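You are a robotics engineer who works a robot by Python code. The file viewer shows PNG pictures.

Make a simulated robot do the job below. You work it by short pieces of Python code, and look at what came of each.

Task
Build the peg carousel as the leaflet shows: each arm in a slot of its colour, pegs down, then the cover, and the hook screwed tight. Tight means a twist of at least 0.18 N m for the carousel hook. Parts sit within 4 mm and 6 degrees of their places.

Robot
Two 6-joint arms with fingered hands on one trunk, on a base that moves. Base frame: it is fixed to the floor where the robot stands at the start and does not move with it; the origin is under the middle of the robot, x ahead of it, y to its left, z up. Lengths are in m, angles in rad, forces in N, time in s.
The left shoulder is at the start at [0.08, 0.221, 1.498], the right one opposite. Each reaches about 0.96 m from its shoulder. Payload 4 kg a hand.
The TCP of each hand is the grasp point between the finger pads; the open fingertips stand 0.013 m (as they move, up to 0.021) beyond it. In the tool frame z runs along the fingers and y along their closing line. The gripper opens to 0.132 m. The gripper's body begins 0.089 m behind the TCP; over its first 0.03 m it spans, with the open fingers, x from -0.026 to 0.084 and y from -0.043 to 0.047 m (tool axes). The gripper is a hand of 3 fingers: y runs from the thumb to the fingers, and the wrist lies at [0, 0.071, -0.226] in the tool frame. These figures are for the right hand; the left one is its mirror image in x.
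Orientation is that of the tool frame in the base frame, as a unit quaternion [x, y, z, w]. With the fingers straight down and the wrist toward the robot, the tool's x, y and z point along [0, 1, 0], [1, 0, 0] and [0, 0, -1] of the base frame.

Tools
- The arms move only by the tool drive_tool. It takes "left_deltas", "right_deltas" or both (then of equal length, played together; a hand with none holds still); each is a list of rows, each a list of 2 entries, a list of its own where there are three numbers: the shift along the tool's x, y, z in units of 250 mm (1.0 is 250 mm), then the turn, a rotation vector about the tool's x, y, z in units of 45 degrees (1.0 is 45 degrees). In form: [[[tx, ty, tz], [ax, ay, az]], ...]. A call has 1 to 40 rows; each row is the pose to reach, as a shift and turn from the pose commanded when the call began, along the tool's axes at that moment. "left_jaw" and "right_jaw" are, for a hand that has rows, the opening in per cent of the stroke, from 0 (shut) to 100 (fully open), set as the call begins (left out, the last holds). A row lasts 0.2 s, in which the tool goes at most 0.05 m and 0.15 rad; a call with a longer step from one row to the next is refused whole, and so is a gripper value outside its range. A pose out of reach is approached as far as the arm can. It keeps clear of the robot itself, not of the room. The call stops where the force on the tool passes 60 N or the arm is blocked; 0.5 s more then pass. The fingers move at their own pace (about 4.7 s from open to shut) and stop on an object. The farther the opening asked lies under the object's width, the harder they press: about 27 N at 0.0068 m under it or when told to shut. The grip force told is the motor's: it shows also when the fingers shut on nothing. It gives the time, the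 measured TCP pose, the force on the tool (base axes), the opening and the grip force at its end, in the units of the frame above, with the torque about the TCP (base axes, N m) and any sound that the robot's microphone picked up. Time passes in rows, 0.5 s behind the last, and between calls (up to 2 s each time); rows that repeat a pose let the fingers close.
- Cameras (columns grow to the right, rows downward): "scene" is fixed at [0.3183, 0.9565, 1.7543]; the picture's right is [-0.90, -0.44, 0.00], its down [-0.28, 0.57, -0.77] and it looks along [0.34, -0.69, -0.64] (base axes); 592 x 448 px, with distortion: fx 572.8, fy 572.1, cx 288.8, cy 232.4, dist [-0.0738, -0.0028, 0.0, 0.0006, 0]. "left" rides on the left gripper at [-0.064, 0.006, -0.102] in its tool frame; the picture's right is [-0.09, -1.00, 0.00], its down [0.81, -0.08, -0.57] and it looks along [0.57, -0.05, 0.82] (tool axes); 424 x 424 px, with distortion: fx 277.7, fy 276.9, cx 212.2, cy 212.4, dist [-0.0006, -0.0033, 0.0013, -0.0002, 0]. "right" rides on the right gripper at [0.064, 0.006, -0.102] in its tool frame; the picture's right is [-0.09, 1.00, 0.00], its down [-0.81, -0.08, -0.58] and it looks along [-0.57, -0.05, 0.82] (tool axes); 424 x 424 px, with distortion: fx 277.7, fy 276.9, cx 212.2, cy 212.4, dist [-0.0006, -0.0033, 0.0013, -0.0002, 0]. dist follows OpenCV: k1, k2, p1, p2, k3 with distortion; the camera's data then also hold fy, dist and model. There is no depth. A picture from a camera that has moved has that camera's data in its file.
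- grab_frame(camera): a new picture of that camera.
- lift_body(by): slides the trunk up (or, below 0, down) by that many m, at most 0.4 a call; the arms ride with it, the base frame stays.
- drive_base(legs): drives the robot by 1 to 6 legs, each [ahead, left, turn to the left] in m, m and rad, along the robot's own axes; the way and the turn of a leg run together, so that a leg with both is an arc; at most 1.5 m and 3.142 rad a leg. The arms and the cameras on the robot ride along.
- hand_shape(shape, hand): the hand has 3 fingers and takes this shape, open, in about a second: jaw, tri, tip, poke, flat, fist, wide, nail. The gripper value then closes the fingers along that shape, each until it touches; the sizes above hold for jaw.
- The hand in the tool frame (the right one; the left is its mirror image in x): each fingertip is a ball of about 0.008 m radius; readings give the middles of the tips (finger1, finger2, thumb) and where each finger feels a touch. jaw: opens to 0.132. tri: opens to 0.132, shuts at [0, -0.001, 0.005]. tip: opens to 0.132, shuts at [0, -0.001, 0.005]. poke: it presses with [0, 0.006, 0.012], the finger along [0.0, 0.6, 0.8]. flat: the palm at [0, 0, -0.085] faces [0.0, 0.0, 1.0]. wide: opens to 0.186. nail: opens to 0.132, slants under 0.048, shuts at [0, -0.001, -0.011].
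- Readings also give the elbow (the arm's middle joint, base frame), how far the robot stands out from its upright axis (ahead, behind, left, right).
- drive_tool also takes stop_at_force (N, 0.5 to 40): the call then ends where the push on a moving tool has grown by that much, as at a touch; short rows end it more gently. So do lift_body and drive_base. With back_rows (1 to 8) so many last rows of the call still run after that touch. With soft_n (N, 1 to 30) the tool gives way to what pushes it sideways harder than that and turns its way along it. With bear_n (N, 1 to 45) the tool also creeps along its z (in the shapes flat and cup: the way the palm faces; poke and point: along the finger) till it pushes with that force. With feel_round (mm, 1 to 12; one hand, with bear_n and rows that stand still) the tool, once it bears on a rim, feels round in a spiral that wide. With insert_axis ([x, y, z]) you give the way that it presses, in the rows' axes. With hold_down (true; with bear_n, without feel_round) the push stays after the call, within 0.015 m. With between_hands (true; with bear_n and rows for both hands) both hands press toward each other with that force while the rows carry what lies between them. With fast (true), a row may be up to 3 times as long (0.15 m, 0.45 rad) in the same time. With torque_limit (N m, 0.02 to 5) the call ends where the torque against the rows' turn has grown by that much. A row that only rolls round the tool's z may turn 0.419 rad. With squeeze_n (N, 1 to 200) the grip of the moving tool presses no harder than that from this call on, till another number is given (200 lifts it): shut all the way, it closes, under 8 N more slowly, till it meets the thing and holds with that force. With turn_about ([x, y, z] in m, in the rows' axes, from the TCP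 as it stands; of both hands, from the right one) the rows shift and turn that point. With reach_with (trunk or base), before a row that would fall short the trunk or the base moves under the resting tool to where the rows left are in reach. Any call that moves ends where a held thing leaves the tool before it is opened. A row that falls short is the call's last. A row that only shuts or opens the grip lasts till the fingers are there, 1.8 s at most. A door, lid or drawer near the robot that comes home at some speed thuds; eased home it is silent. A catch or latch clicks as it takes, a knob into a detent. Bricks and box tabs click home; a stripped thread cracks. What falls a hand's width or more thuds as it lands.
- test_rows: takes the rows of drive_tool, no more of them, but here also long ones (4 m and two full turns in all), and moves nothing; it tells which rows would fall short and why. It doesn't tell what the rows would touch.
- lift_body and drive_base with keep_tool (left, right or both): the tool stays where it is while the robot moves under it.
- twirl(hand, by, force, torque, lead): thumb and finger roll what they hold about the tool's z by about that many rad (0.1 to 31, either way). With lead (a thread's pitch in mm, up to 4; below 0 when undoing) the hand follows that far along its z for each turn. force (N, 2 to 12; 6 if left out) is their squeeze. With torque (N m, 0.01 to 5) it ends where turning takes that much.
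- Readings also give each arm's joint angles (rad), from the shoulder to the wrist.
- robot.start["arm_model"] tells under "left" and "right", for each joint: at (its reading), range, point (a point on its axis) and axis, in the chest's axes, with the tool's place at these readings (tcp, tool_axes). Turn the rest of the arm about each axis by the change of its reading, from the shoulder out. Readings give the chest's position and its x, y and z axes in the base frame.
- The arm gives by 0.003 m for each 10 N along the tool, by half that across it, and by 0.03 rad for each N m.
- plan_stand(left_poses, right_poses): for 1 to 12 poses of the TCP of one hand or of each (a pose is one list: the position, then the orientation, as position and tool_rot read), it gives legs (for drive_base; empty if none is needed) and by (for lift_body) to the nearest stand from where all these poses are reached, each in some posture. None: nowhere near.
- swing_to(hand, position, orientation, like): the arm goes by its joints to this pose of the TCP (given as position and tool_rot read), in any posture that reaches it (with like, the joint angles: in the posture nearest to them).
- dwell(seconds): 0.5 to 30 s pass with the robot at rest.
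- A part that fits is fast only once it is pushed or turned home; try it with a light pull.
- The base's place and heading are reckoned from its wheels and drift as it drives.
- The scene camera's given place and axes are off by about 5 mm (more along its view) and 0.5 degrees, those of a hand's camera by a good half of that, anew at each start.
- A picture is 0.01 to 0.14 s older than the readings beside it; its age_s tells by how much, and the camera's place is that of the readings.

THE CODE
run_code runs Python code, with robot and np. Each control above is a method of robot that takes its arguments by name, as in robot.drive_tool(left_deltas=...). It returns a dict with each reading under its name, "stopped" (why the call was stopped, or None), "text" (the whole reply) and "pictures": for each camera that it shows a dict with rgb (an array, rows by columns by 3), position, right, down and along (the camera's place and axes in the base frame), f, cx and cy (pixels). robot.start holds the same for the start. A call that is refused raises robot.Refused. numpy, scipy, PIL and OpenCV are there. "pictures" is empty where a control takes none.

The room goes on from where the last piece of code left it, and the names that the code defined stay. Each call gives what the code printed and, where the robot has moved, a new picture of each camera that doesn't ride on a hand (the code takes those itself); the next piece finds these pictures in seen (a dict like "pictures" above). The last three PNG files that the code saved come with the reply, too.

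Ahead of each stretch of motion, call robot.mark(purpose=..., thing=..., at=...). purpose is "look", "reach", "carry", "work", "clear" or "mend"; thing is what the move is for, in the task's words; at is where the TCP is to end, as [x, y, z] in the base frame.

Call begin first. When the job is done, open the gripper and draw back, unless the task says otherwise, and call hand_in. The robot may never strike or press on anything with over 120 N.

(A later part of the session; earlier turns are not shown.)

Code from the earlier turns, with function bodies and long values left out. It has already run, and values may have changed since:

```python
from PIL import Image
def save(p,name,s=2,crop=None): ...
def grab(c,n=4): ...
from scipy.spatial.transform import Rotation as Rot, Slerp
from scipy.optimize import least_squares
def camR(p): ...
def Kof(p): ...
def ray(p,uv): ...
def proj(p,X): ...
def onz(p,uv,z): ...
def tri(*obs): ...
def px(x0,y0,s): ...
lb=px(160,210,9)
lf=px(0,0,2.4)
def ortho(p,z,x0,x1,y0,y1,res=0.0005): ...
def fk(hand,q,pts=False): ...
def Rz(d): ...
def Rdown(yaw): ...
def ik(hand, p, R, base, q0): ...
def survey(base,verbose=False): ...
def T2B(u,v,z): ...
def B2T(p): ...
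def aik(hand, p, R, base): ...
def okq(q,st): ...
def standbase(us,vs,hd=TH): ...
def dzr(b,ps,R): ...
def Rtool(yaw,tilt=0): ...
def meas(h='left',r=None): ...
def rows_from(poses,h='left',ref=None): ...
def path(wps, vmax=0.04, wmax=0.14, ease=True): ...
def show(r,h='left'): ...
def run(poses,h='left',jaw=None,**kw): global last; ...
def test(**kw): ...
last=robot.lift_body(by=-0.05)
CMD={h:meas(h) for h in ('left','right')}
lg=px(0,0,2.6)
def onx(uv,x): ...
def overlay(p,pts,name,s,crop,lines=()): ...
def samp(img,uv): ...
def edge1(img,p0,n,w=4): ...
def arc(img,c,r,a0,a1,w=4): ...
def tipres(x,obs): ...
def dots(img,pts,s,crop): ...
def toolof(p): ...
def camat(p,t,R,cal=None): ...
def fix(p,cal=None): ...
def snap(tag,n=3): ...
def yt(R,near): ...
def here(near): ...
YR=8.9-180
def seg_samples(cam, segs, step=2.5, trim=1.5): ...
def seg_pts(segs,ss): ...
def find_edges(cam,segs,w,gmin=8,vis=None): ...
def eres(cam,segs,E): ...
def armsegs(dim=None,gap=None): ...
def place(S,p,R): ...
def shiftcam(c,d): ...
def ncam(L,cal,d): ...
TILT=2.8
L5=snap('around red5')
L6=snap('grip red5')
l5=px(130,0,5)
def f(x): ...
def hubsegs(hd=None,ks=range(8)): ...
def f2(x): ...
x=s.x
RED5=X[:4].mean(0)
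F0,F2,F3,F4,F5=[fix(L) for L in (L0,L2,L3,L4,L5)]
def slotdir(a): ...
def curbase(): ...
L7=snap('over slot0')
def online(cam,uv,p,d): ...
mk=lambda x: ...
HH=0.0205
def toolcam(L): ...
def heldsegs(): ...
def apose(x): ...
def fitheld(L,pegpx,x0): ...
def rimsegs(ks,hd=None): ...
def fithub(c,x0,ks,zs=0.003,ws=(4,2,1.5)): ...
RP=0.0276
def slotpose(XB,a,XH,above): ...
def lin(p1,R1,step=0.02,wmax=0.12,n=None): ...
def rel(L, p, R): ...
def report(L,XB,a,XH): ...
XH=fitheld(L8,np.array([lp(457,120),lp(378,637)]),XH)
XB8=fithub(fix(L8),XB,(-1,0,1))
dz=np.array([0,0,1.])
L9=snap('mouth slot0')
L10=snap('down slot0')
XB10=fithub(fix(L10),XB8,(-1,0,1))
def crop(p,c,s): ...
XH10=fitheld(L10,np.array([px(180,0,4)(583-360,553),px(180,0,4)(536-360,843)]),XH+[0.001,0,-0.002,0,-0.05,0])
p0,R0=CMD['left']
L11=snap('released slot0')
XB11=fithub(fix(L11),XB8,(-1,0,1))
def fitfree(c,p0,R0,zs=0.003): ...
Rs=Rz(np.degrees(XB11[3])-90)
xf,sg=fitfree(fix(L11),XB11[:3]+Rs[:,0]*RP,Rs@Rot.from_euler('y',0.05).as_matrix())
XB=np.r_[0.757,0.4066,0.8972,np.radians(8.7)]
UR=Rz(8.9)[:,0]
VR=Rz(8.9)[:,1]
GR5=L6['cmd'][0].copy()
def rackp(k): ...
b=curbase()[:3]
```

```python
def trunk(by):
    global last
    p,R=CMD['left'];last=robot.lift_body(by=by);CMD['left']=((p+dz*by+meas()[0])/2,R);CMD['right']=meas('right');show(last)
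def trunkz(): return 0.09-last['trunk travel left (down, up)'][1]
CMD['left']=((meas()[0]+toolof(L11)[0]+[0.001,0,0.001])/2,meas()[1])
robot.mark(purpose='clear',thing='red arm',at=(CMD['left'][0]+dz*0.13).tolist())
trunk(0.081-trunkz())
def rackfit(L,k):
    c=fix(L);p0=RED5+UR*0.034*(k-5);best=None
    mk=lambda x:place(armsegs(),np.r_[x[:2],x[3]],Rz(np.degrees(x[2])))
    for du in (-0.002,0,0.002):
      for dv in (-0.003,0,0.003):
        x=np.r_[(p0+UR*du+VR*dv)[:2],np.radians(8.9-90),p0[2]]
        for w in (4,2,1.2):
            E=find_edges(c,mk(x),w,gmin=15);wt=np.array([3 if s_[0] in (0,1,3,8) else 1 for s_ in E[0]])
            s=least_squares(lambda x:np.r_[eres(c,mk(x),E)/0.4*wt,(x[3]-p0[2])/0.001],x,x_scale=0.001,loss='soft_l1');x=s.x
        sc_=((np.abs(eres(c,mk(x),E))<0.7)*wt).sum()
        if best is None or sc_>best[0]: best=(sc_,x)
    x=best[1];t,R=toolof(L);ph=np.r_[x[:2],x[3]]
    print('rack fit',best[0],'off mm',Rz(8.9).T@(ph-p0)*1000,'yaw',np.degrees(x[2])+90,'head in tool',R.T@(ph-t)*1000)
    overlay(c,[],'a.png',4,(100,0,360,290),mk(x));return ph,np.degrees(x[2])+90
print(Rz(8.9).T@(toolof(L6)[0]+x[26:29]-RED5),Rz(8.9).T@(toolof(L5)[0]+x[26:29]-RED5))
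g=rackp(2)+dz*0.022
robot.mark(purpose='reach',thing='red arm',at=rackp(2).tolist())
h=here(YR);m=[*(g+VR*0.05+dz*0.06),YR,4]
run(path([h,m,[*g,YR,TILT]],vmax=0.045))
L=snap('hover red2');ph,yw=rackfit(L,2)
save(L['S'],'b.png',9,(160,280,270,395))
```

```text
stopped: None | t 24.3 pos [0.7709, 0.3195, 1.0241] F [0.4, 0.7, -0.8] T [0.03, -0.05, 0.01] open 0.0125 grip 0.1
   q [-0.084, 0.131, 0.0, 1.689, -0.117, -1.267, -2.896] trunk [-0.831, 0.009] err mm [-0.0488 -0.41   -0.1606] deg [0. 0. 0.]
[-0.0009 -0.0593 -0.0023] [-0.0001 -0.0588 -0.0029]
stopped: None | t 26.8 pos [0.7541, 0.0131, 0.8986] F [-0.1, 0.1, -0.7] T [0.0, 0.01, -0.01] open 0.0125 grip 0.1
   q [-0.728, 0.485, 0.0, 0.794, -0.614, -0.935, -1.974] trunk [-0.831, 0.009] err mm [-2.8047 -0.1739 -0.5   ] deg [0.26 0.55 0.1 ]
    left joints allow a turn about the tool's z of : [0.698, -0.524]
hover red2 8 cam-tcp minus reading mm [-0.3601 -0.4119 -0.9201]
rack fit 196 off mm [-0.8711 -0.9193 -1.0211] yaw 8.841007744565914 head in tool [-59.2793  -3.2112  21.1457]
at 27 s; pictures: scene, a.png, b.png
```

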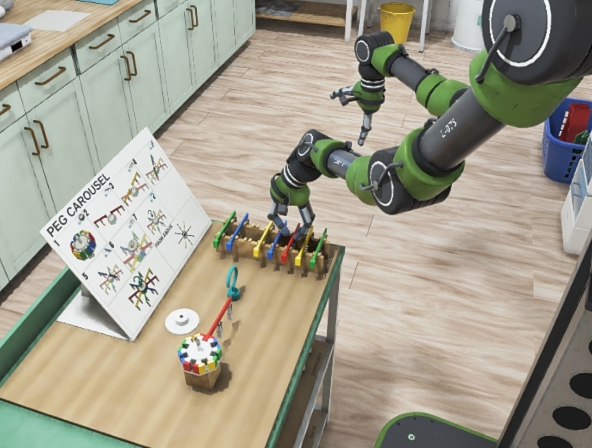

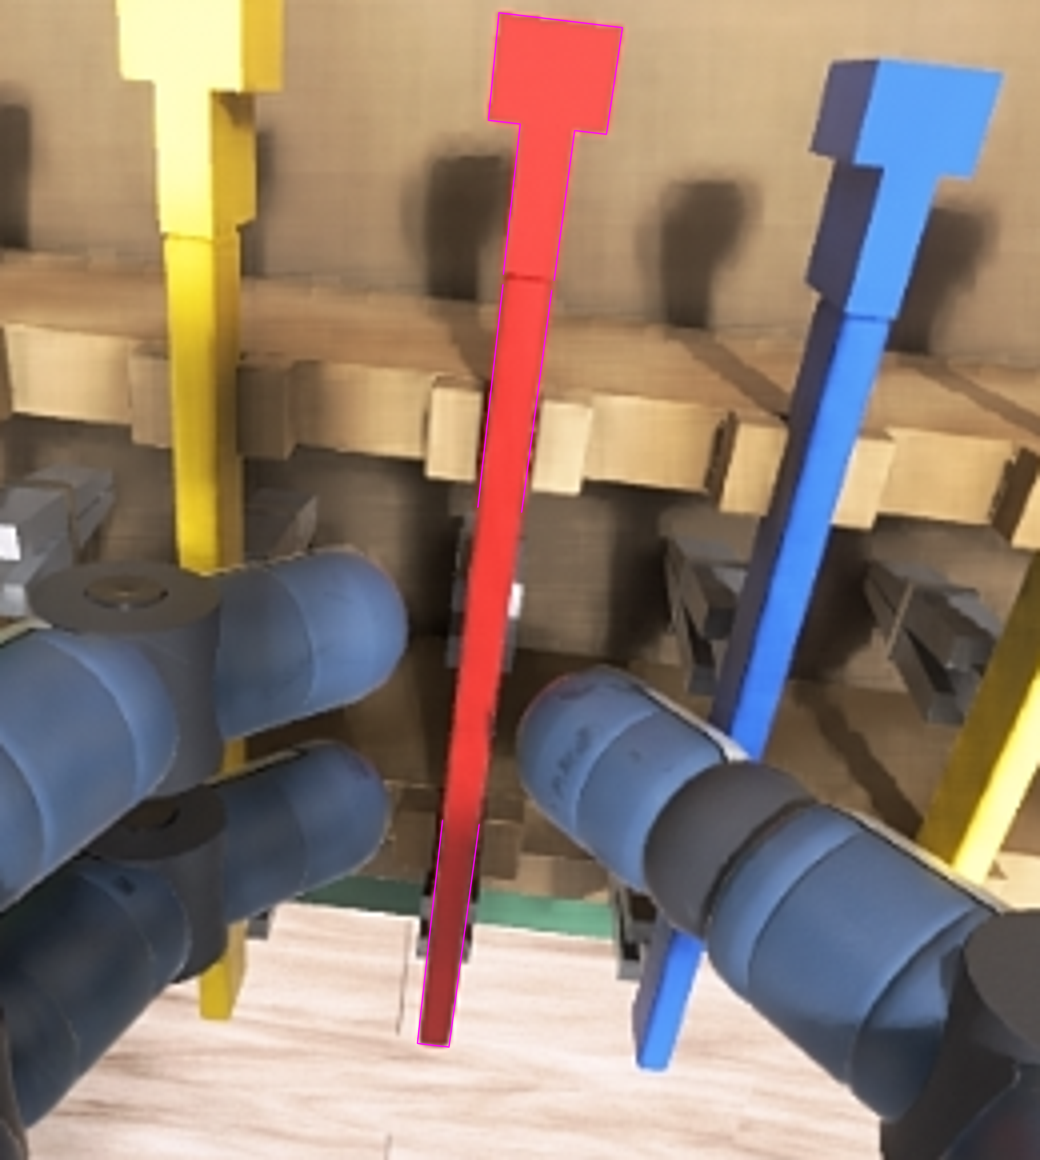

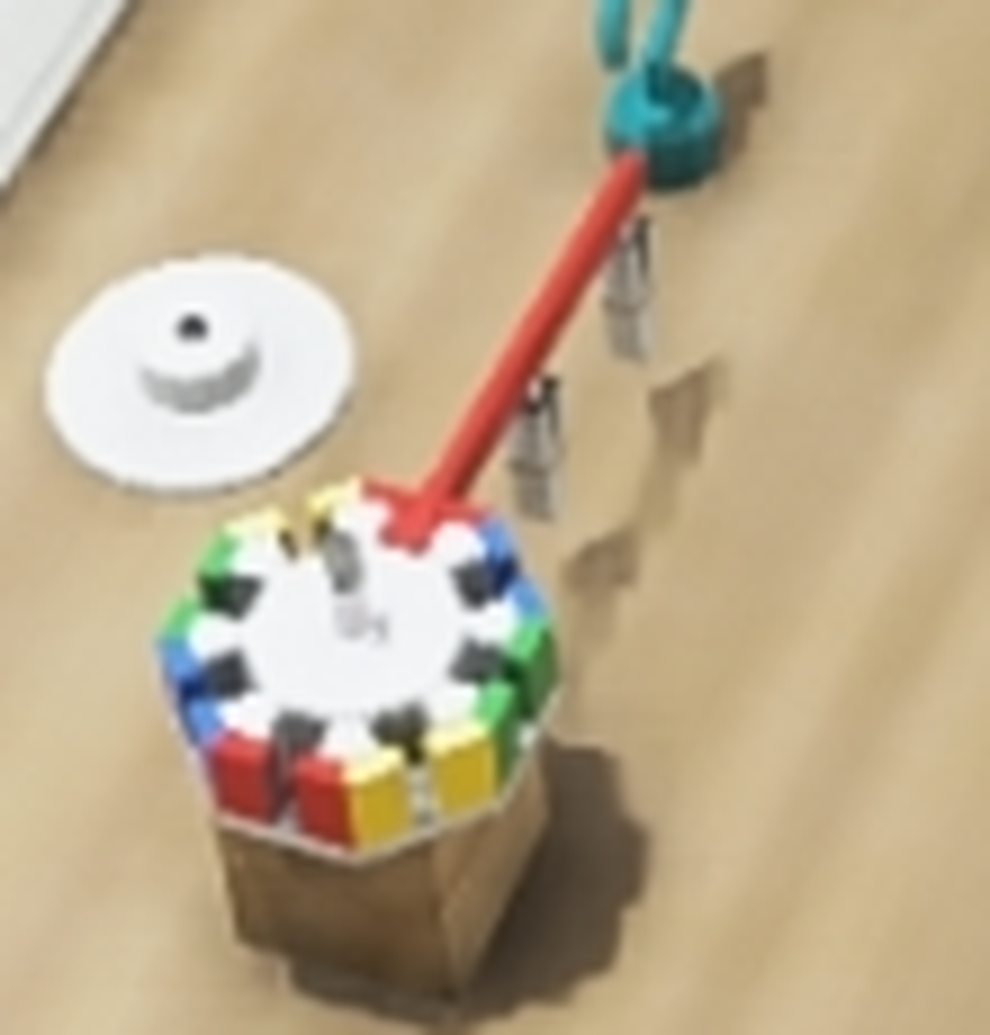

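```python
def sync(L):
    t,R=toolof(L);p,Rm=meas();Rc=CMD['left'][1]
    CMD['left']=((t+p+[-0.001,0,-0.001])/2,Rot.from_matrix([R,Rm,Rc]).mean().as_matrix());L['cmd']=CMD['left']
def pick(L,ph,yw,name,dv=-0.0588):
    ph=np.r_[ph[:2],(ph[2]+RED5[2])/2]
    g,Rg=rel(L,ph+Rz(yw)@np.array([-0.0002,dv,-0.0012]),Rtool(yw-180,TILT))
    robot.mark(purpose='reach',thing=name,at=g.tolist())
    run([(g+dz*0.014,Rg),(g+dz*0.006,Rg),(g+dz*0.0015,Rg),(g,Rg)])
    if abs(last['left_force'][2])>4: print('touch!');return None
    run([(g,Rg)]*4,jaw=0);print(last['left_fingertips'])
    return snap('grip '+name)
PLACED=[0]
HOOKP=T2B(0.016,-0.240,0.80)
def segd(P,a,b):
    t=np.clip((P-a)@(b-a)/((b-a)@(b-a)),0,1);return np.linalg.norm(P-a-t[:,None]*(b-a),axis=1)
def obstacles(inrack):
    O=[('stud',XB[:3],XB[:3]+dz*0.028,0.003)]
    for a in PLACED:
        d=Rz(8.7-90+a)[:,0];O.append((f'arm{a}',XB[:3]+d*0.04-dz*0.003,XB[:3]+d*0.152-dz*0.003,0.003))
    for k in inrack: p=RED5+UR*0.034*(k-5)-dz*0.003;O.append((f'rack{k}',p+VR*0.004,p-VR*0.124,0.004))
    O.append(('hook',HOOKP+dz*0.082-VR*0.022,HOOKP+dz*0.082+VR*0.022,0.012))
    return O
def clearance(poses,inrack,held=True):
    pts=[[x,y,0.013] for x in (-0.02,0,0.02) for y in (-0.018,0.016)]
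    if held: pts+=list(place(np.array([[x,0,z] for x in (0.062,0.119) for z in (-0.03,-0.045,-0.058,-0.068)]+[[0,0,-0.021],[0.016,0,-0.021],[0.035,0,-0.012],[0.09,0,-0.012],[0.123,0,-0.012]]),*apose(XH)))
    pts=np.array(pts);P=[]
    for (p0,R0),(p1,R1) in zip(poses[:-1],poses[1:]):
        for t in np.linspace(0,1,6): P.append(place(pts,p0,R0)*(1-t)+place(pts,p1,R1)*t)
    P=np.vstack(P);return {n:round(float(segd(P,a,b).min()-r),3) for n,a,b,r in obstacles(inrack)}
def autotilt(w):
    w=list(w)
    while w[4]<40 and aik('left',np.array(w[:3]),Rtool(w[3],w[4]),curbase())[0][5]<-1.95: w[4]+=0.5
    return w
def jcheck(poses):
    Q=[aik('left',p,R,curbase()) for p,R in poses];q=np.array([a[0] for a in Q])
    print('rows',len(poses),'q5 min',q[:,5].min().round(3),'q6',q[:,6].min().round(2),q[:,6].max().round(2),'stretch left',round(min(a[1] for a in Q),4))
def carrypath(a,bulge=0.0,ztop=0.982,zend=0.972,f3=0.9):
    g,Rg=slotpose(XB,a,XH,0.0045);ye,te=yt(Rg,YR+a);h=here(YR);h3=np.array(h[:3])
    def mid(f,fy,z,b): p=h3+(g-h3)*f+UR*b;return autotilt([p[0],p[1],z,h[3]+(ye-h[3])*fy,h[4]+(te-h[4])*min(1,f+0.3)])
    W=[h,[*h3[:2],0.946,h[3],h[4]+2],mid(0.17,0.1,ztop,0.3*bulge),mid(0.5,0.42,ztop,bulge),mid(0.75,0.7,ztop,bulge),mid(f3,f3,ztop-0.003,0.5*bulge),mid(1,1,zend,0),[*g,ye,te]]
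    P=path(W,vmax=0.04,wmax=0.143);P[-1]=(g,Rg);return P
sync(L);Lg=pick(L,ph,yw,'red arm')
INRACK=[0,1,3,4,6,7]
pc=carrypath(180,0.045,zend=0.94);jcheck(pc);print(clearance(pc,INRACK),test(left_deltas=rows_from(pc)))
save(Lg,'a.png',2.4)
```

```text
stopped: None | t 27.9 pos [0.7573, 0.0137, 0.8783] F [-0.6, 0.2, 0.1] T [0.03, 0.02, -0.03] open 0.0125 grip 0.1
   q [-0.726, 0.534, 0.0, 0.644, -0.67, -0.841, -1.897] trunk [-0.831, 0.009] err mm [2.3054 0.0018 2.4142] deg [-0.11  0.13 -0.36]
    left joints allow a turn about the tool's z of : [0.698, -0.349]
stopped: None | t 29.4 pos [0.7569, 0.0138, 0.878] F [-1.0, -0.2, -1.1] T [-0.01, 0.03, -0.03] open 0.0024 grip 26.7
   q [-0.726, 0.532, 0.0, 0.644, -0.67, -0.841, -1.899] trunk [-0.831, 0.009] err mm [1.9054 0.1018 2.1142] deg [-0.11  0.13 -0.36]
    left_mean force : [-0.53, 0.03, 0.41]
    left_touch : [[-0.0121, 0.0036, 0.004], [0.0116, 0.0032, 0.0035], [0.0001, -0.0012, 0.0028]]
    right_mean force : [-0.01, -0.25, -0.06]
    left joints allow a turn about the tool's z of : [0.698, -0.349]
[[-0.0118, 0.0079, 0.0053], [0.0124, 0.0077, 0.0051], [0.0004, -0.0079, 0.0014]]
grip red arm 9 cam-tcp minus reading mm [-0.2215  0.4074 -1.2415]
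rows 28 q5 min -1.966 q6 -2.13 -0.14 stretch left 0.0248
{'stud': 0.019, 'arm0': 0.026, 'rack0': 0.046, 'rack1': 0.013, 'rack3': 0.015, 'rack4': 0.039, 'rack6': 0.072, 'rack7': 0.099, 'hook': 0.024} left hand would fall short: row 26 (row 26: joint 6 at its end (1 is at the shoulder); short by 0.018 m and 3.421 rad; another posture of the arm reaches the last pose; with reach_with the robot looks for a place from which the rows are in reach)
at 29 s; pictures: scene, a.png
```

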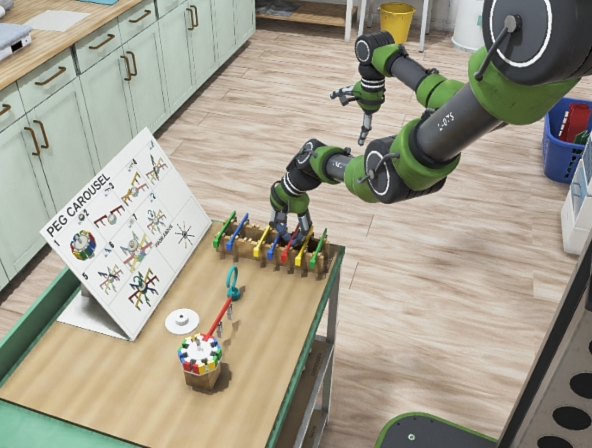

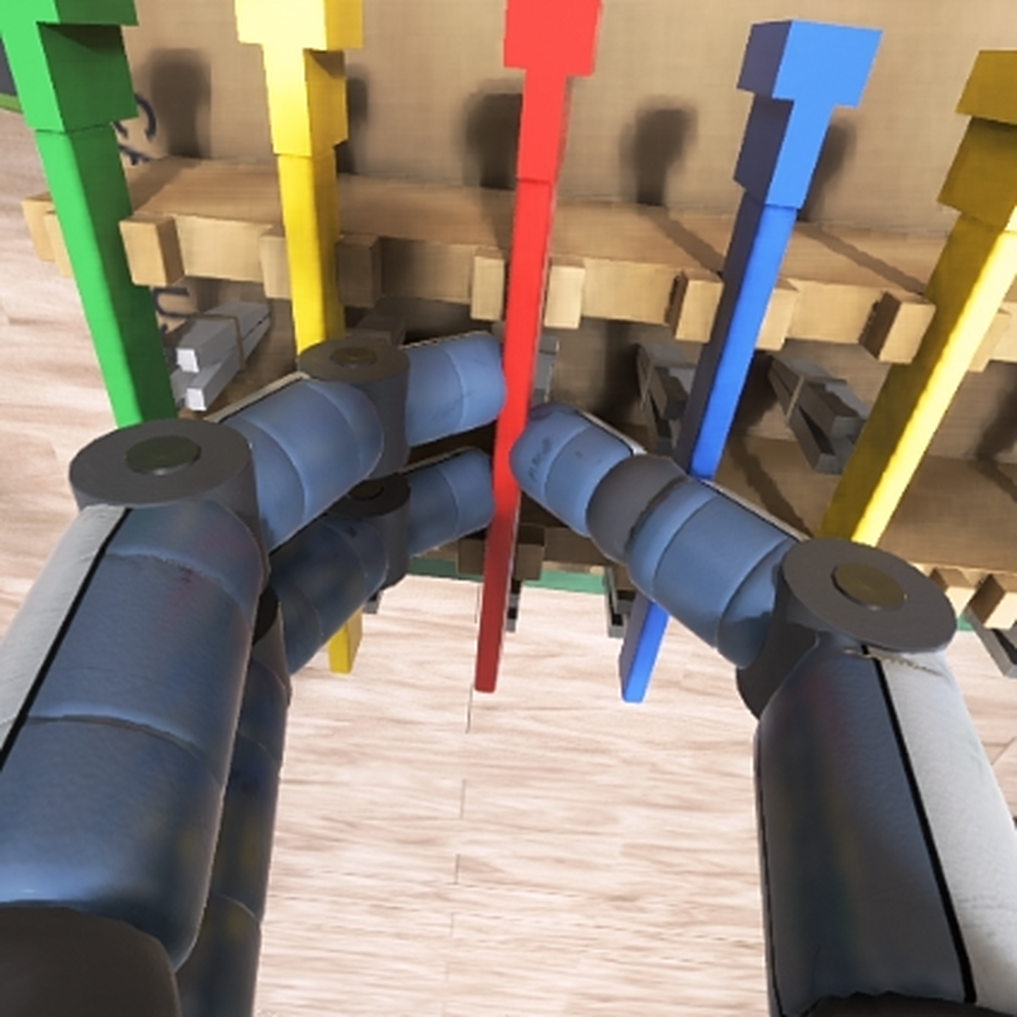

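```python
def rows_from(poses,h='left',ref=None):
    p0,R0=ref or CMD[h];o=[];pv=np.zeros(3)
    for p,R in poses:
        rv=Rot.from_matrix(R0.T@R).as_rotvec();n=np.linalg.norm(rv)
        if n>1e-6: rv=min((rv+k*2*np.pi*rv/n for k in (-1,0,1)),key=lambda v:np.linalg.norm(v-pv))
        pv=rv;o.append([(R0.T@(p-p0)/0.25).tolist(),(rv/(np.pi/4)).tolist()])
    return o
XH=np.array([-0.0602,0.0005,-0.004,np.radians(7.8),np.radians(-0.9),0.003])
pc=carrypath(180,0.045,zend=0.94);jcheck(pc);tt=test(left_deltas=rows_from(pc));print(tt)
def pegfind(L,XH):
    # right edge of both pegs -> segments are used instead of points
    pass
def heldsegs2():
    return np.concatenate([heldsegs(),np.array([([0.0615,0.0049,-0.0655],[0.0575,0.0049,-0.038]),([0.118,0.0049,-0.0655],[0.1135,0.0049,-0.030])])])
def fitheld2(L,x0):
    c=toolcam(L);mk=lambda x:place(heldsegs2(),*apose(x));best=None
    for dx in (-0.0015,0,0.0015):
      for dr in (-0.035,0,0.035):
       for dp in (-0.02,0.02):
        x=np.array(x0,float)+[dx,0,0,dr,dp,0]
        for w in (3,2,1.2):
            E=find_edges(c,mk(x),w);wt=np.array([3 if s_[0] in (0,1,2,3) else 1 for s_ in E[0]])
            s=least_squares(lambda x:np.r_[eres(c,mk(x),E)/0.4*wt,(x[2]-x0[2])/0.0003,(x[4]-x0[4])/0.01],x,x_scale=0.001,loss='soft_l1',max_nfev=15);x=s.x
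        sc_=((np.abs(eres(c,mk(x),E))<0.7)*wt).sum()
        if best is None or sc_>best[0]: best=(sc_,x)
    x=best[1];print('held',best[0],'head',x[:3]*1000,'rot',np.degrees(x[3:6]));return x
def fithub2(c,x0,a):
    k=int(round(a/45));ks=(k-1,k,k+1);Rs=Rz(8.7-90+a);best=None
    mk=lambda x:place(rimsegs(ks),x[:3],Rz(np.degrees(x[3])-90))
    for d1 in (-0.004,-0.002,0,0.002,0.004):
      for d2 in (-0.004,-0.002,0,0.002,0.004):
        x=np.array(x0,float)+np.r_[Rs@[d1,d2,0],0]
        try:
            for w in (3,2,1.5):
                E=find_edges(c,mk(x),w);s=least_squares(lambda x:np.r_[eres(c,mk(x),E)/0.4,(x[2]-x0[2])/0.001,(x[3]-x0[3])/0.02],x,x_scale=0.001,loss='soft_l1',max_nfev=15);x=s.x
        except Exception: continue
        sc_=np.exp(-(eres(c,mk(x),E)/0.5)**2).sum()
        if best is None or sc_>best[0]: best=(sc_,x)
    x=best[1];print('hub',round(best[0]),x[:3],B2T(x[:3]),'yaw',np.degrees(x[3]).round(2));return x
def report(L,XB,a,XH):
    t,R=toolof(L);pa,Ra=apose(XH);Rs=Rz(np.degrees(XB[3])-90+a)
    d=Rs.T@(t+R@(pa+Ra@np.array([0,0,-HH]))-XB[:3])-[RP,0,0]
    print('foot bottom vs pocket (radial, side, up) mm',d*1000,'rot',np.degrees(Rot.from_matrix(Rs.T@R@Ra).as_rotvec()))
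    k=int(round(a/45));ls=list(place(hubsegs(ks=(k-1,k,k+1)),XB[:3],Rz(np.degrees(XB[3])-90)))+list(place(heldsegs2(),t+R@pa,R@Ra))
    overlay(fix(L),[],'a.png',4.5,(115,0,355,305),ls);save(L,'b.png',5,(100,0,370,120));save(L['S'],'c.png',6,(110,270,300,440))
if tt.strip()=='every row is in reach':
    robot.mark(purpose='carry',thing='red arm',at=pc[-1][0].tolist())
    run(pc)
    L=snap('hover slot180');sync(L)
    XH=fitheld2(L,XH);XBl=fithub2(fix(L),XB,180);report(L,XBl,180,XH)
```

```text
rows 28 q5 min -1.966 q6 -2.13 -0.15 stretch left 0.0248
every row is in reach
stopped: stopped in row 4 (left hand): the held thing left the tool; the commanded pose is now the measured one | t 30.5 pos [0.7584, 0.03, 0.9631] F [-0.5, 0.8, -0.6] T [-0.02, -0.05, 0.01] open 0.0001 grip 21.7
   q [-0.693, 0.403, 0.0, 1.124, -0.515, -1.159, -2.124] trunk [-0.83, 0.01] err mm [0. 0. 0.] deg [0. 0. 0.]
    left joints allow a turn about the tool's z of : [0.698, -1.222]
    stopped in row 4 (left hand) : the held thing left the tool; the commanded pose is now the measured one
hover slot180 10 cam-tcp minus reading mm [ 0.105  -1.1634 -1.35  ]
held 51 head [-64.0902   0.246   -4.0073] rot [ 6.6975 -0.9552  0.3564]
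Traceback (most recent call last):
  File "code38", line 51, in <module>
    XH=fitheld2(L,XH);XBl=fithub2(fix(L),XB,180);report(L,XBl,180,XH)
                          ~~~~~~~^^^^^^^^^^^^^^^
  File "code38", line 40, in fithub2
    x=best[1];print('hub',round(best[0]),x[:3],B2T(x[:3]),'yaw',np.degrees(x[3]).round(2));return x
      ~~~~^^^
TypeError: 'NoneType' object is not subscriptable
at 31 s; pictures: scene
```

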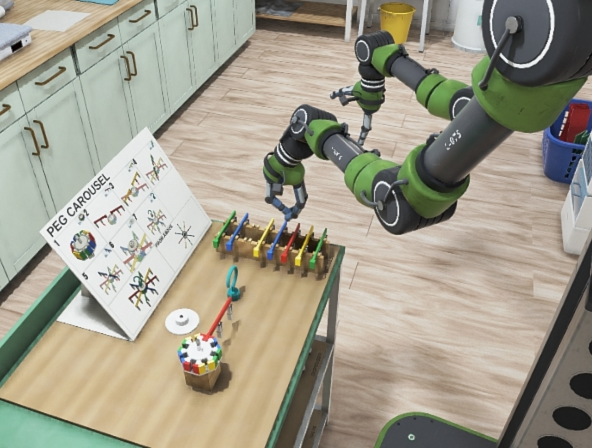

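```python
print(last['text'][-400:])
save(L,'a.png',2.5);save(np.hstack([crop(L6,(170,110,280,300),6),crop(Lg,(170,110,280,300),6)]),'b.png',1);save(L['S'],'c.png',8,(195,180,350,300))
for q in (L6,Lg):
    c=toolcam(q)
    for nm,k,uv in (('blue neighbour tip',6,lg(686,772) if q is L6 else lf(633,702)),('neck end',6,l5(995,452) if q is L6 else lf(781,205))):
        print(nm,[onz(c,uv,z) for z in (-0.004,0)])
```

```text
a turn about the tool's z of: [0.698, -1.222]
trunk travel left (down, up): [-0.83, 0.01]
robot x, y, heading: [0.217, 0.1334, 0.001]
stands out: [0.623, 0.29, 0.32, 0.565]
chest position: [0.2264, 0.1297, 1.5774]
chest axes: [[1.0, 0.0031, -0.0023], [-0.0031, 1.0, 0.001], [0.0023, -0.001, 1.0]]
stopped in row 4 (left hand): the held thing left the tool; the commanded pose is now the measured one
blue neighbour tip [array([ 0.0626, -0.0334, -0.004 ]), array([ 0.0677, -0.035 ,  0.    ])]
neck end [array([-0.0431, -0.0334, -0.004 ]), array([-0.0424, -0.035 ,  0.    ])]
blue neighbour tip [array([ 0.059 , -0.0326, -0.004 ]), array([ 0.0639, -0.0342,  0.    ])]
neck end [array([-0.0444, -0.0317, -0.004 ]), array([-0.0438, -0.0333,  0.    ])]
at 31 s; pictures: a.png, b.png, c.png
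```

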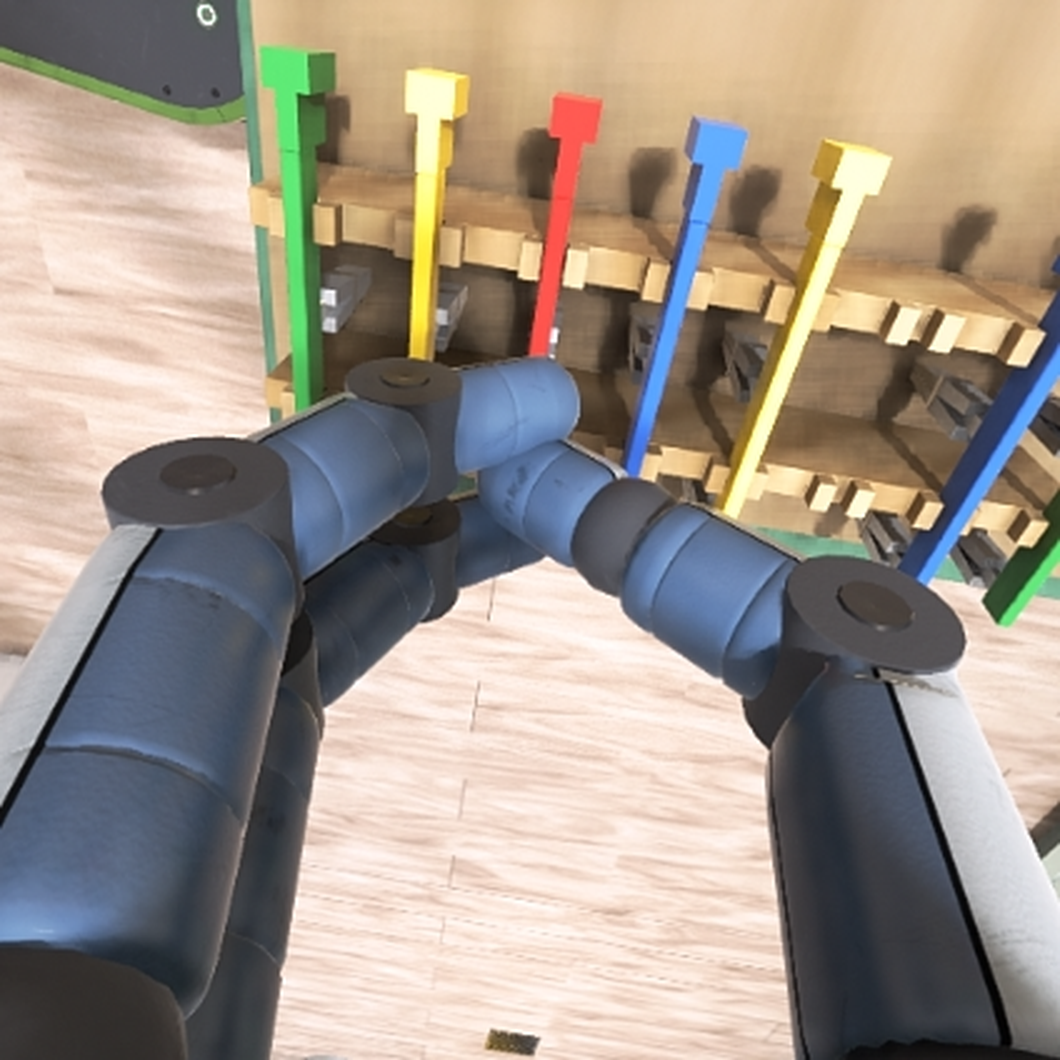

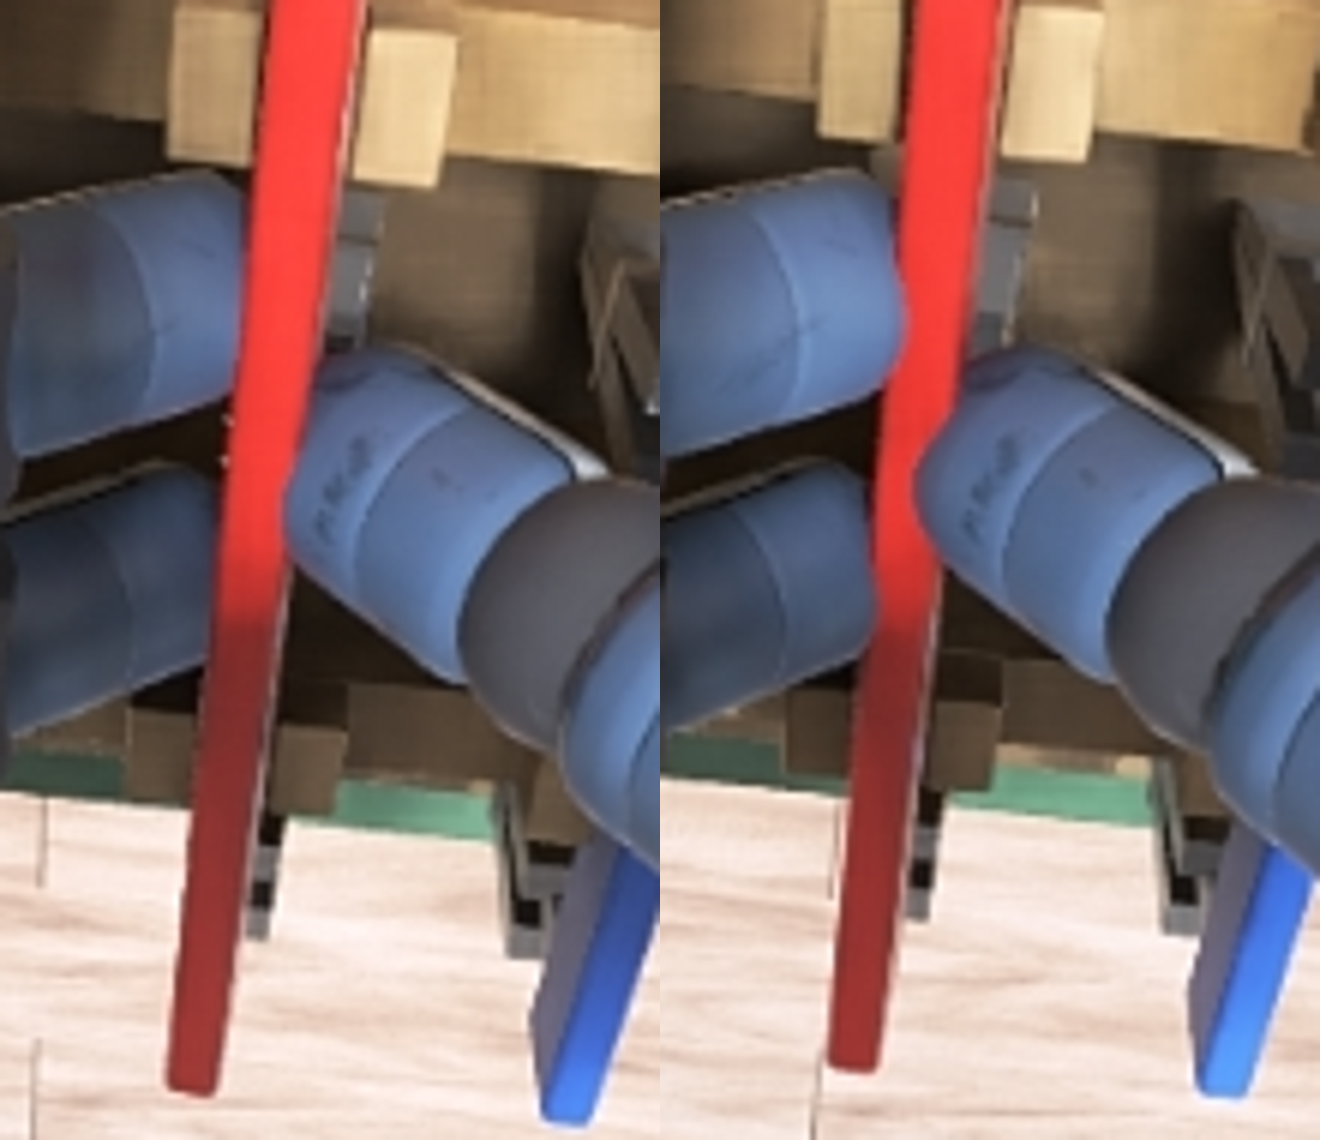

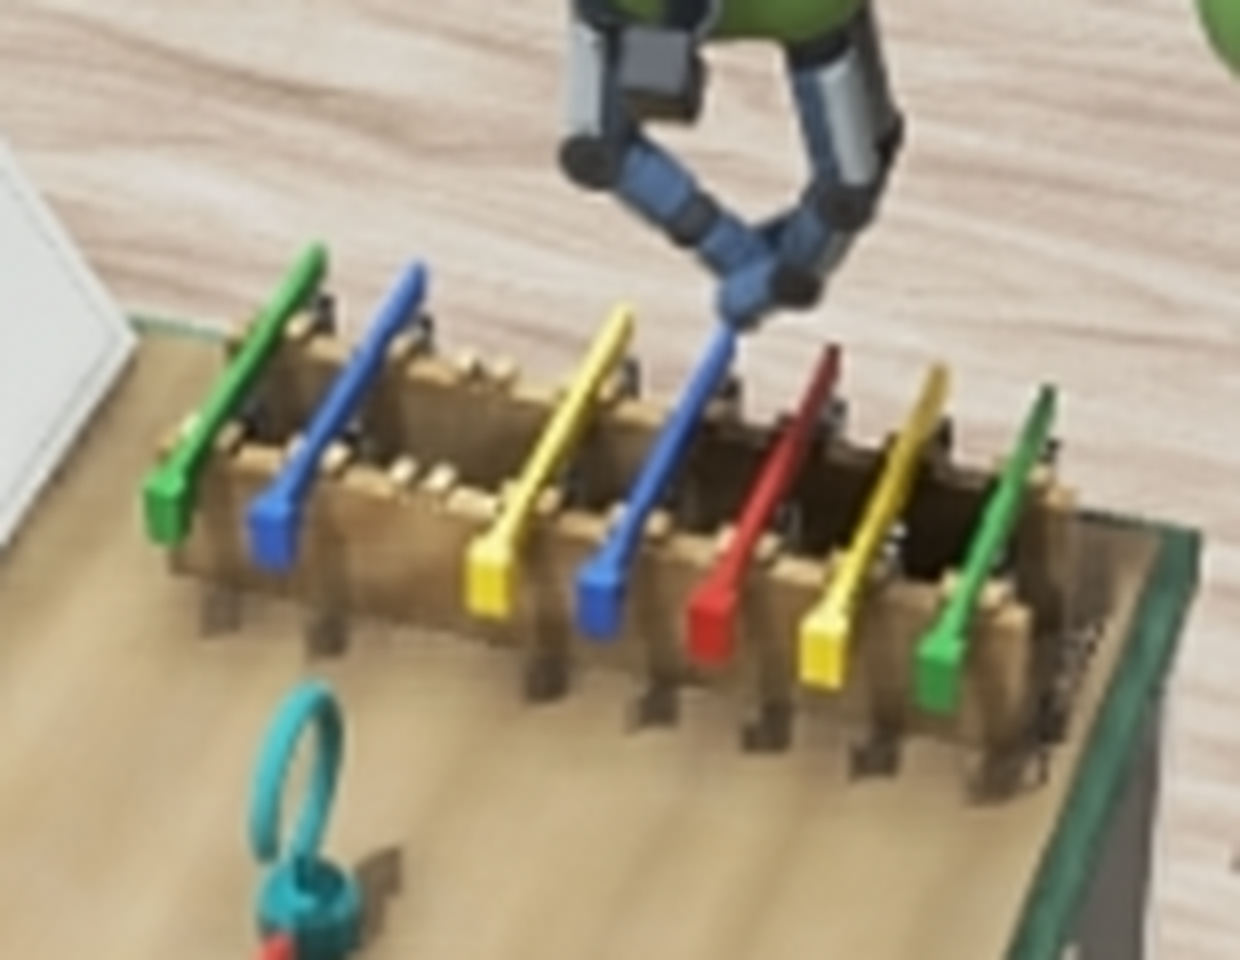

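```python
TILT=4.0
def rackfit(L,k,name='a.png'):
    c=fix(L);p0=RED5+UR*0.034*(k-5);best=None
    mk=lambda x:place(armsegs(),np.r_[x[:2],x[3]],Rz(np.degrees(x[2])))
    for du in (-0.002,0,0.002):
      for dv in (-0.003,0,0.003):
        x=np.r_[(p0+UR*du+VR*dv)[:2],np.radians(8.9-90),p0[2]]
        for w in (4,2,1.2):
            E=find_edges(c,mk(x),w,gmin=12);wt=np.array([3 if s_[0] in (0,1,3,8) else 1 for s_ in E[0]])
            s=least_squares(lambda x:np.r_[eres(c,mk(x),E)/0.4*wt,(x[3]-p0[2])/0.002],x,x_scale=0.001,loss='soft_l1');x=s.x
        sc_=((np.abs(eres(c,mk(x),E))<0.7)*wt).sum()
        if best is None or sc_>best[0]: best=(sc_,x)
    x=best[1];t,R=toolof(L);ph=np.r_[x[:2],x[3]];pm=ph+Rz(np.degrees(x[2]))[:,0]*0.0588
    print('rack fit',best[0],'off mm',Rz(8.9).T@(ph-p0)*1000,'yaw',round(np.degrees(x[2])+90,2),'grip spot in tool',R.T@(pm-t)*1000)
    if name: overlay(c,[],name,3.6,(100,0,360,305),mk(x))
    return ph,np.degrees(x[2])+90
rackfit(L5,5,None);rackfit(Lg,3,None);rackfit(L6,6,None);rackfit(L5,6,None)
ph,yw=rackfit(L,2,None)
ph[2]=RED5[2]
g=ph+Rz(yw)@np.array([0,-0.0588,-0.0015])
robot.mark(purpose='mend',thing='red arm',at=g.tolist())
h=here(YR)
run(path([h,[*(g+dz*0.024),yw-180,TILT]],vmax=0.03),jaw=10)
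L=snap('hover red2');sync(L);ph,yw=rackfit(L,2)
def around(L,ph,yw,k,name,purpose='reach'):
    g,Rg=rel(L,ph+Rz(yw)@np.array([0,-0.0586,-0.003]),Rtool(yw-180,TILT))
    robot.mark(purpose=purpose,thing=name,at=g.tolist())
    run([(g+dz*0.015,Rg),(g+dz*0.007,Rg),(g+dz*0.002,Rg),(g,Rg)])
    La=snap('around '+name);sync(La);return (La,*rackfit(La,k))
La,ph,yw=around(L,ph,yw,2,'red arm','mend')
```

```text
rack fit 216 off mm [ 0.3863 -0.4388 -0.3557] yaw 8.86 grip spot in tool [-0.0064  0.1037 -2.8469]
rack fit 192 off mm [-0.1207  0.7781 -0.8074] yaw 8.99 grip spot in tool [ -1.4641 -33.5256  -1.6926]
rack fit 199 off mm [-0.4073 -0.3419 -0.2031] yaw 8.83 grip spot in tool [ -0.5584 -33.837   -4.0987]
rack fit 213 off mm [ 0.4614 -0.4312 -0.3296] yaw 8.9 grip spot in tool [ -0.019  -33.9644  -4.5536]
Traceback (most recent call last):
  File "code40", line 19, in <module>
    ph,yw=rackfit(L,2,None)
          ~~~~~~~^^^^^^^^^^
  File "code40", line 10, in rackfit
    E=find_edges(c,mk(x),w,gmin=12);wt=np.array([3 if s_[0] in (0,1,3,8) else 1 for s_ in E[0]])
  File "code20", line 15, in find_edges
    ss=seg_samples(cam,segs);X,D=seg_pts(segs,ss);q=proj(cam,X);d=proj(cam,X+D*0.01)-q;d/=np.linalg.norm(d,axis=1)[:,None];n=np.stack([-d[:,1],d[:,0]],1)
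                                 ~~~~~~~^^^^^^^^^
  File "code20", line 13, in seg_pts
    return S[i,0]*(1-t)+S[i,1]*t,S[i,1]-S[i,0]
           ~^^^^^
IndexError: arrays used as indices must be of integer (or boolean) type
at 31 s; pictures: none, as the robot has not moved
```

```python
_fe=find_edges
def rackfit(L,k,name='a.png'):
    c=fix(L);p0=RED5+UR*0.034*(k-5);best=None
    mk=lambda x:place(armsegs(),np.r_[x[:2],x[3]],Rz(np.degrees(x[2])))
    for du in (-0.002,0,0.002):
      for dv in (-0.003,0,0.003):
        x=np.r_[(p0+UR*du+VR*dv)[:2],np.radians(8.9-90),p0[2]]
        try:
          for w in (4,2,1.2):
            E=find_edges(c,mk(x),w,gmin=12);wt=np.array([3 if s_[0] in (0,1,3,8) else 1 for s_ in E[0]])
            s=least_squares(lambda x:np.r_[eres(c,mk(x),E)/0.4*wt,(x[3]-p0[2])/0.002,(x[:2]-p0[:2])/0.005],x,x_scale=0.001,loss='soft_l1');x=s.x
        except Exception: continue
        sc_=((np.abs(eres(c,mk(x),E))<0.7)*wt).sum()
        if best is None or sc_>best[0]: best=(sc_,x)
    x=best[1];t,R=toolof(L);ph=np.r_[x[:2],x[3]];pm=ph+Rz(np.degrees(x[2]))[:,0]*0.0588
    print('rack fit',best[0],'off mm',Rz(8.9).T@(ph-p0)*1000,'yaw',round(np.degrees(x[2])+90,2),'grip spot in tool',R.T@(pm-t)*1000)
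    L['spot']=R.T@(pm-t)
    if name: overlay(c,[],name,3.6,(100,0,360,305),mk(x))
    return ph,np.degrees(x[2])+90
g=RED5+UR*0.034*-3+Rz(8.9)@np.array([0,-0.0588,-0.0015])
robot.mark(purpose='mend',thing='red arm',at=g.tolist())
run(path([here(YR),[*(g+dz*0.024),YR,TILT]],vmax=0.03),jaw=10)
L=snap('hover red2');sync(L);ph,yw=rackfit(L,2)
assert last['left_opening']>0.012 and abs(L['spot'][0])<0.005
La,ph,yw=around(L,ph,yw,2,'red arm','mend')
```

```text
stopped: None | t 32.0 pos [0.7566, 0.0145, 0.9009] F [-0.3, -0.8, 0.0] T [0.01, 0.0, 0.0] open 0.0148 grip 0.0
   q [-0.721, 0.487, 0.0, 0.801, -0.599, -0.941, -1.991] trunk [-0.83, 0.01] err mm [ 0.3784 -0.0779  0.7685] deg [ 0.17 -0.25  0.1 ]
    left joints allow a turn about the tool's z of : [0.698, -0.524]
hover red2 11 cam-tcp minus reading mm [-0.4222 -1.7538 -0.1578]
rack fit 188 off mm [-0.0666 -1.7973  0.381 ] yaw 8.81 grip spot in tool [-0.0107 -1.6804 22.6681]
Traceback (most recent call last):
  File "code41", line 26, in <module>
    La,ph,yw=around(L,ph,yw,2,'red arm','mend')
             ^^^^^^
NameError: name 'around' is not defined
at 32 s; pictures: scene, a.png
```

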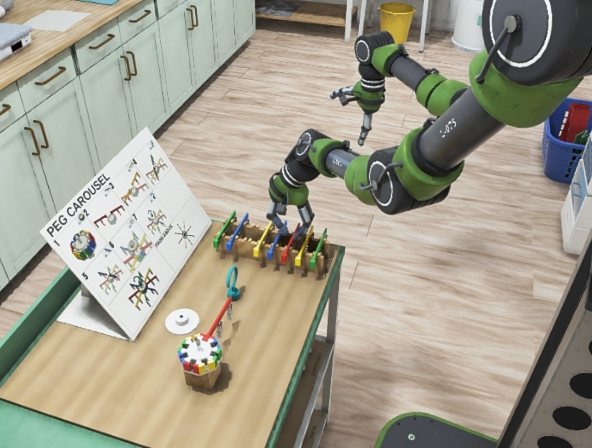

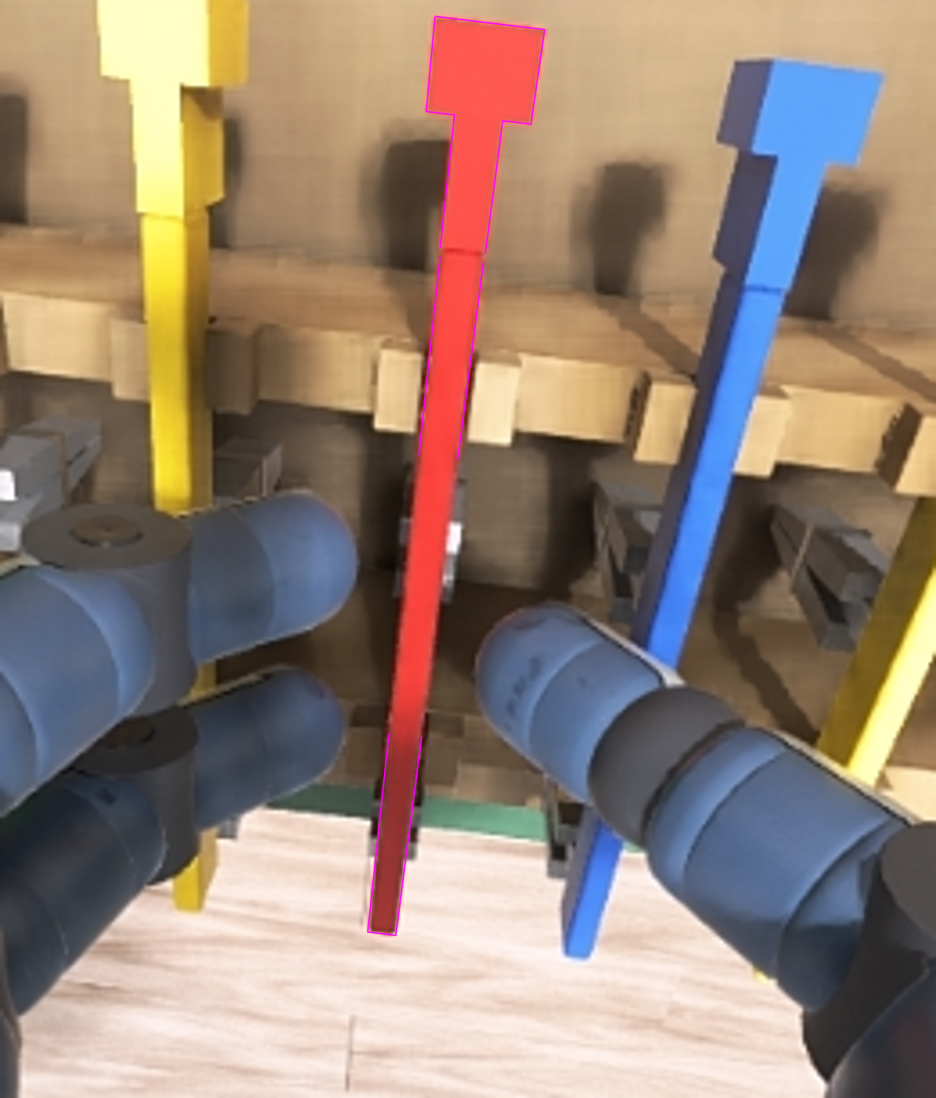

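```python
def around(L,ph,yw,k,name,purpose='reach',jaw=None):
    g,Rg=rel(L,ph+Rz(yw)@np.array([0,-0.0586,-0.0032]),Rtool(yw-180,TILT))
    robot.mark(purpose=purpose,thing=name,at=g.tolist())
    run([(g+dz*0.016,Rg),(g+dz*0.007,Rg),(g+dz*0.002,Rg),(g,Rg)],jaw=jaw)
    La=snap('around '+name);sync(La);return (La,*rackfit(La,k))
La,ph,yw=around(L,ph,yw,2,'red arm','mend',jaw=8)
```

```text
stopped: None | t 33.1 pos [0.7579, 0.014, 0.8747] F [0.0, -0.2, 0.4] T [0.0, 0.0, 0.03] open 0.0105 grip 0.0
   q [-0.717, 0.553, 0.0, 0.604, -0.658, -0.829, -1.904] trunk [-0.83, 0.01] err mm [1.8941 0.1264 0.3085] deg [ 0.1  -0.13 -0.07]
    left_touch : [None, None, [0.0, -0.0315, -0.0055]]
    left joints allow a turn about the tool's z of : [0.698, -0.175]
around red arm 12 cam-tcp minus reading mm [-1.1165  0.2106  0.212 ]
rack fit 209 off mm [ 0.0297 -0.4392  0.3959] yaw 8.85 grip spot in tool [-0.0093  0.7276 -3.0729]
at 33 s; pictures: scene, a.png
```

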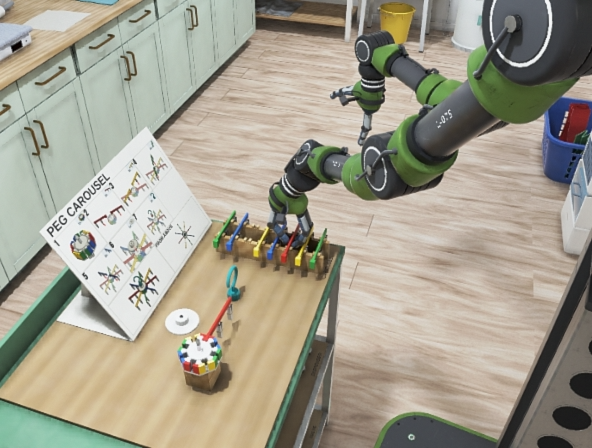

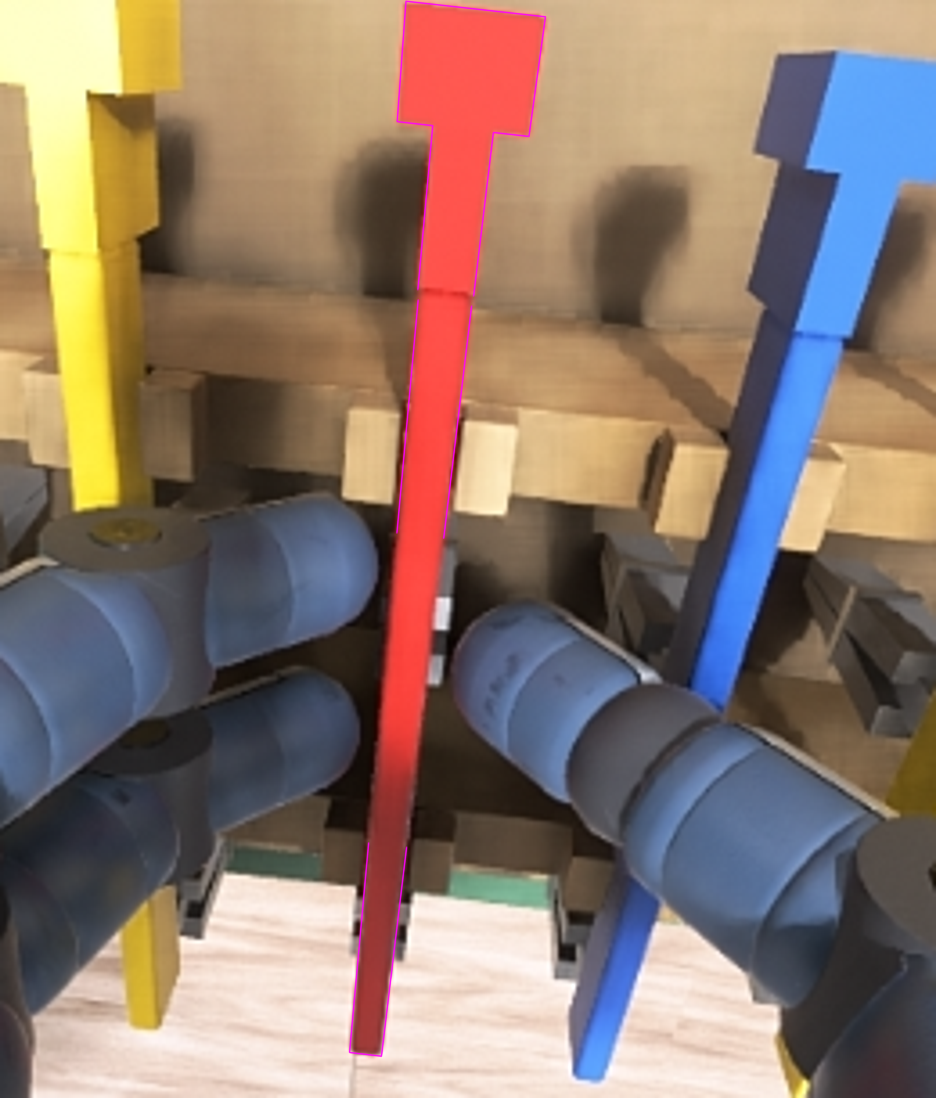

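```python
XH0=np.array([-0.0592,0.0003,-0.0045,np.radians(7.8),np.radians(-0.7),0.003])
def shut(La,name):
    p,R=CMD['left'];p=p+R@np.array([0,np.clip(La['spot'][1],-0.001,0.001),max(0,La['spot'][2]+0.0028)])
    run([(p,R)]*3,jaw=0,squeeze_n=20);print(last['left_fingertips'])
    Lg=snap('grip '+name);sync(Lg);XH=fitheld2(Lg,XH0);t,R=toolof(Lg);pa,Ra=apose(XH)
    overlay(fix(Lg),[],'b.png',3.6,(100,0,360,305),place(heldsegs2(),t+R@pa,R@Ra));return Lg,XH
print(fitheld2(L7,XH0))
Lg,XH=shut(La,'red arm')
```

```text
held 151 head [-59.3431   0.2814  -4.4955] rot [ 8.0708 -0.7073  0.1651]
[-0.0593  0.0003 -0.0045  0.1409 -0.0123  0.0029]
stopped: None | t 34.6 pos [0.7566, 0.0137, 0.8749] F [0.9, 0.3, 0.3] T [-0.01, -0.01, -0.01] open 0.0024 grip 19.6
   q [-0.721, 0.548, 0.0, 0.611, -0.658, -0.833, -1.902] trunk [-0.83, 0.01] err mm [ 0.4757 -0.2955  0.5439] deg [ 0.08 -0.21 -0.11]
    left_mean force : [1.07, 0.41, 0.17]
    left_touch : [[-0.0118, 0.003, 0.0034], [0.0115, 0.0034, 0.0041], [0.0003, -0.0028, 0.0042]]
    right_mean force : [-0.01, 0.13, 0.03]
    left joints allow a turn about the tool's z of : [0.698, -0.175]
[[-0.0123, 0.0082, 0.0044], [0.0116, 0.0093, 0.0043], [0.0001, -0.0076, 0.0028]]
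grip red arm 13 cam-tcp minus reading mm [-1.0605  0.8414 -1.1811]
held 156 head [-58.8622   1.0208  -4.6036] rot [ 4.8603 -0.3694 -0.3169]
at 35 s; pictures: scene, b.png
```

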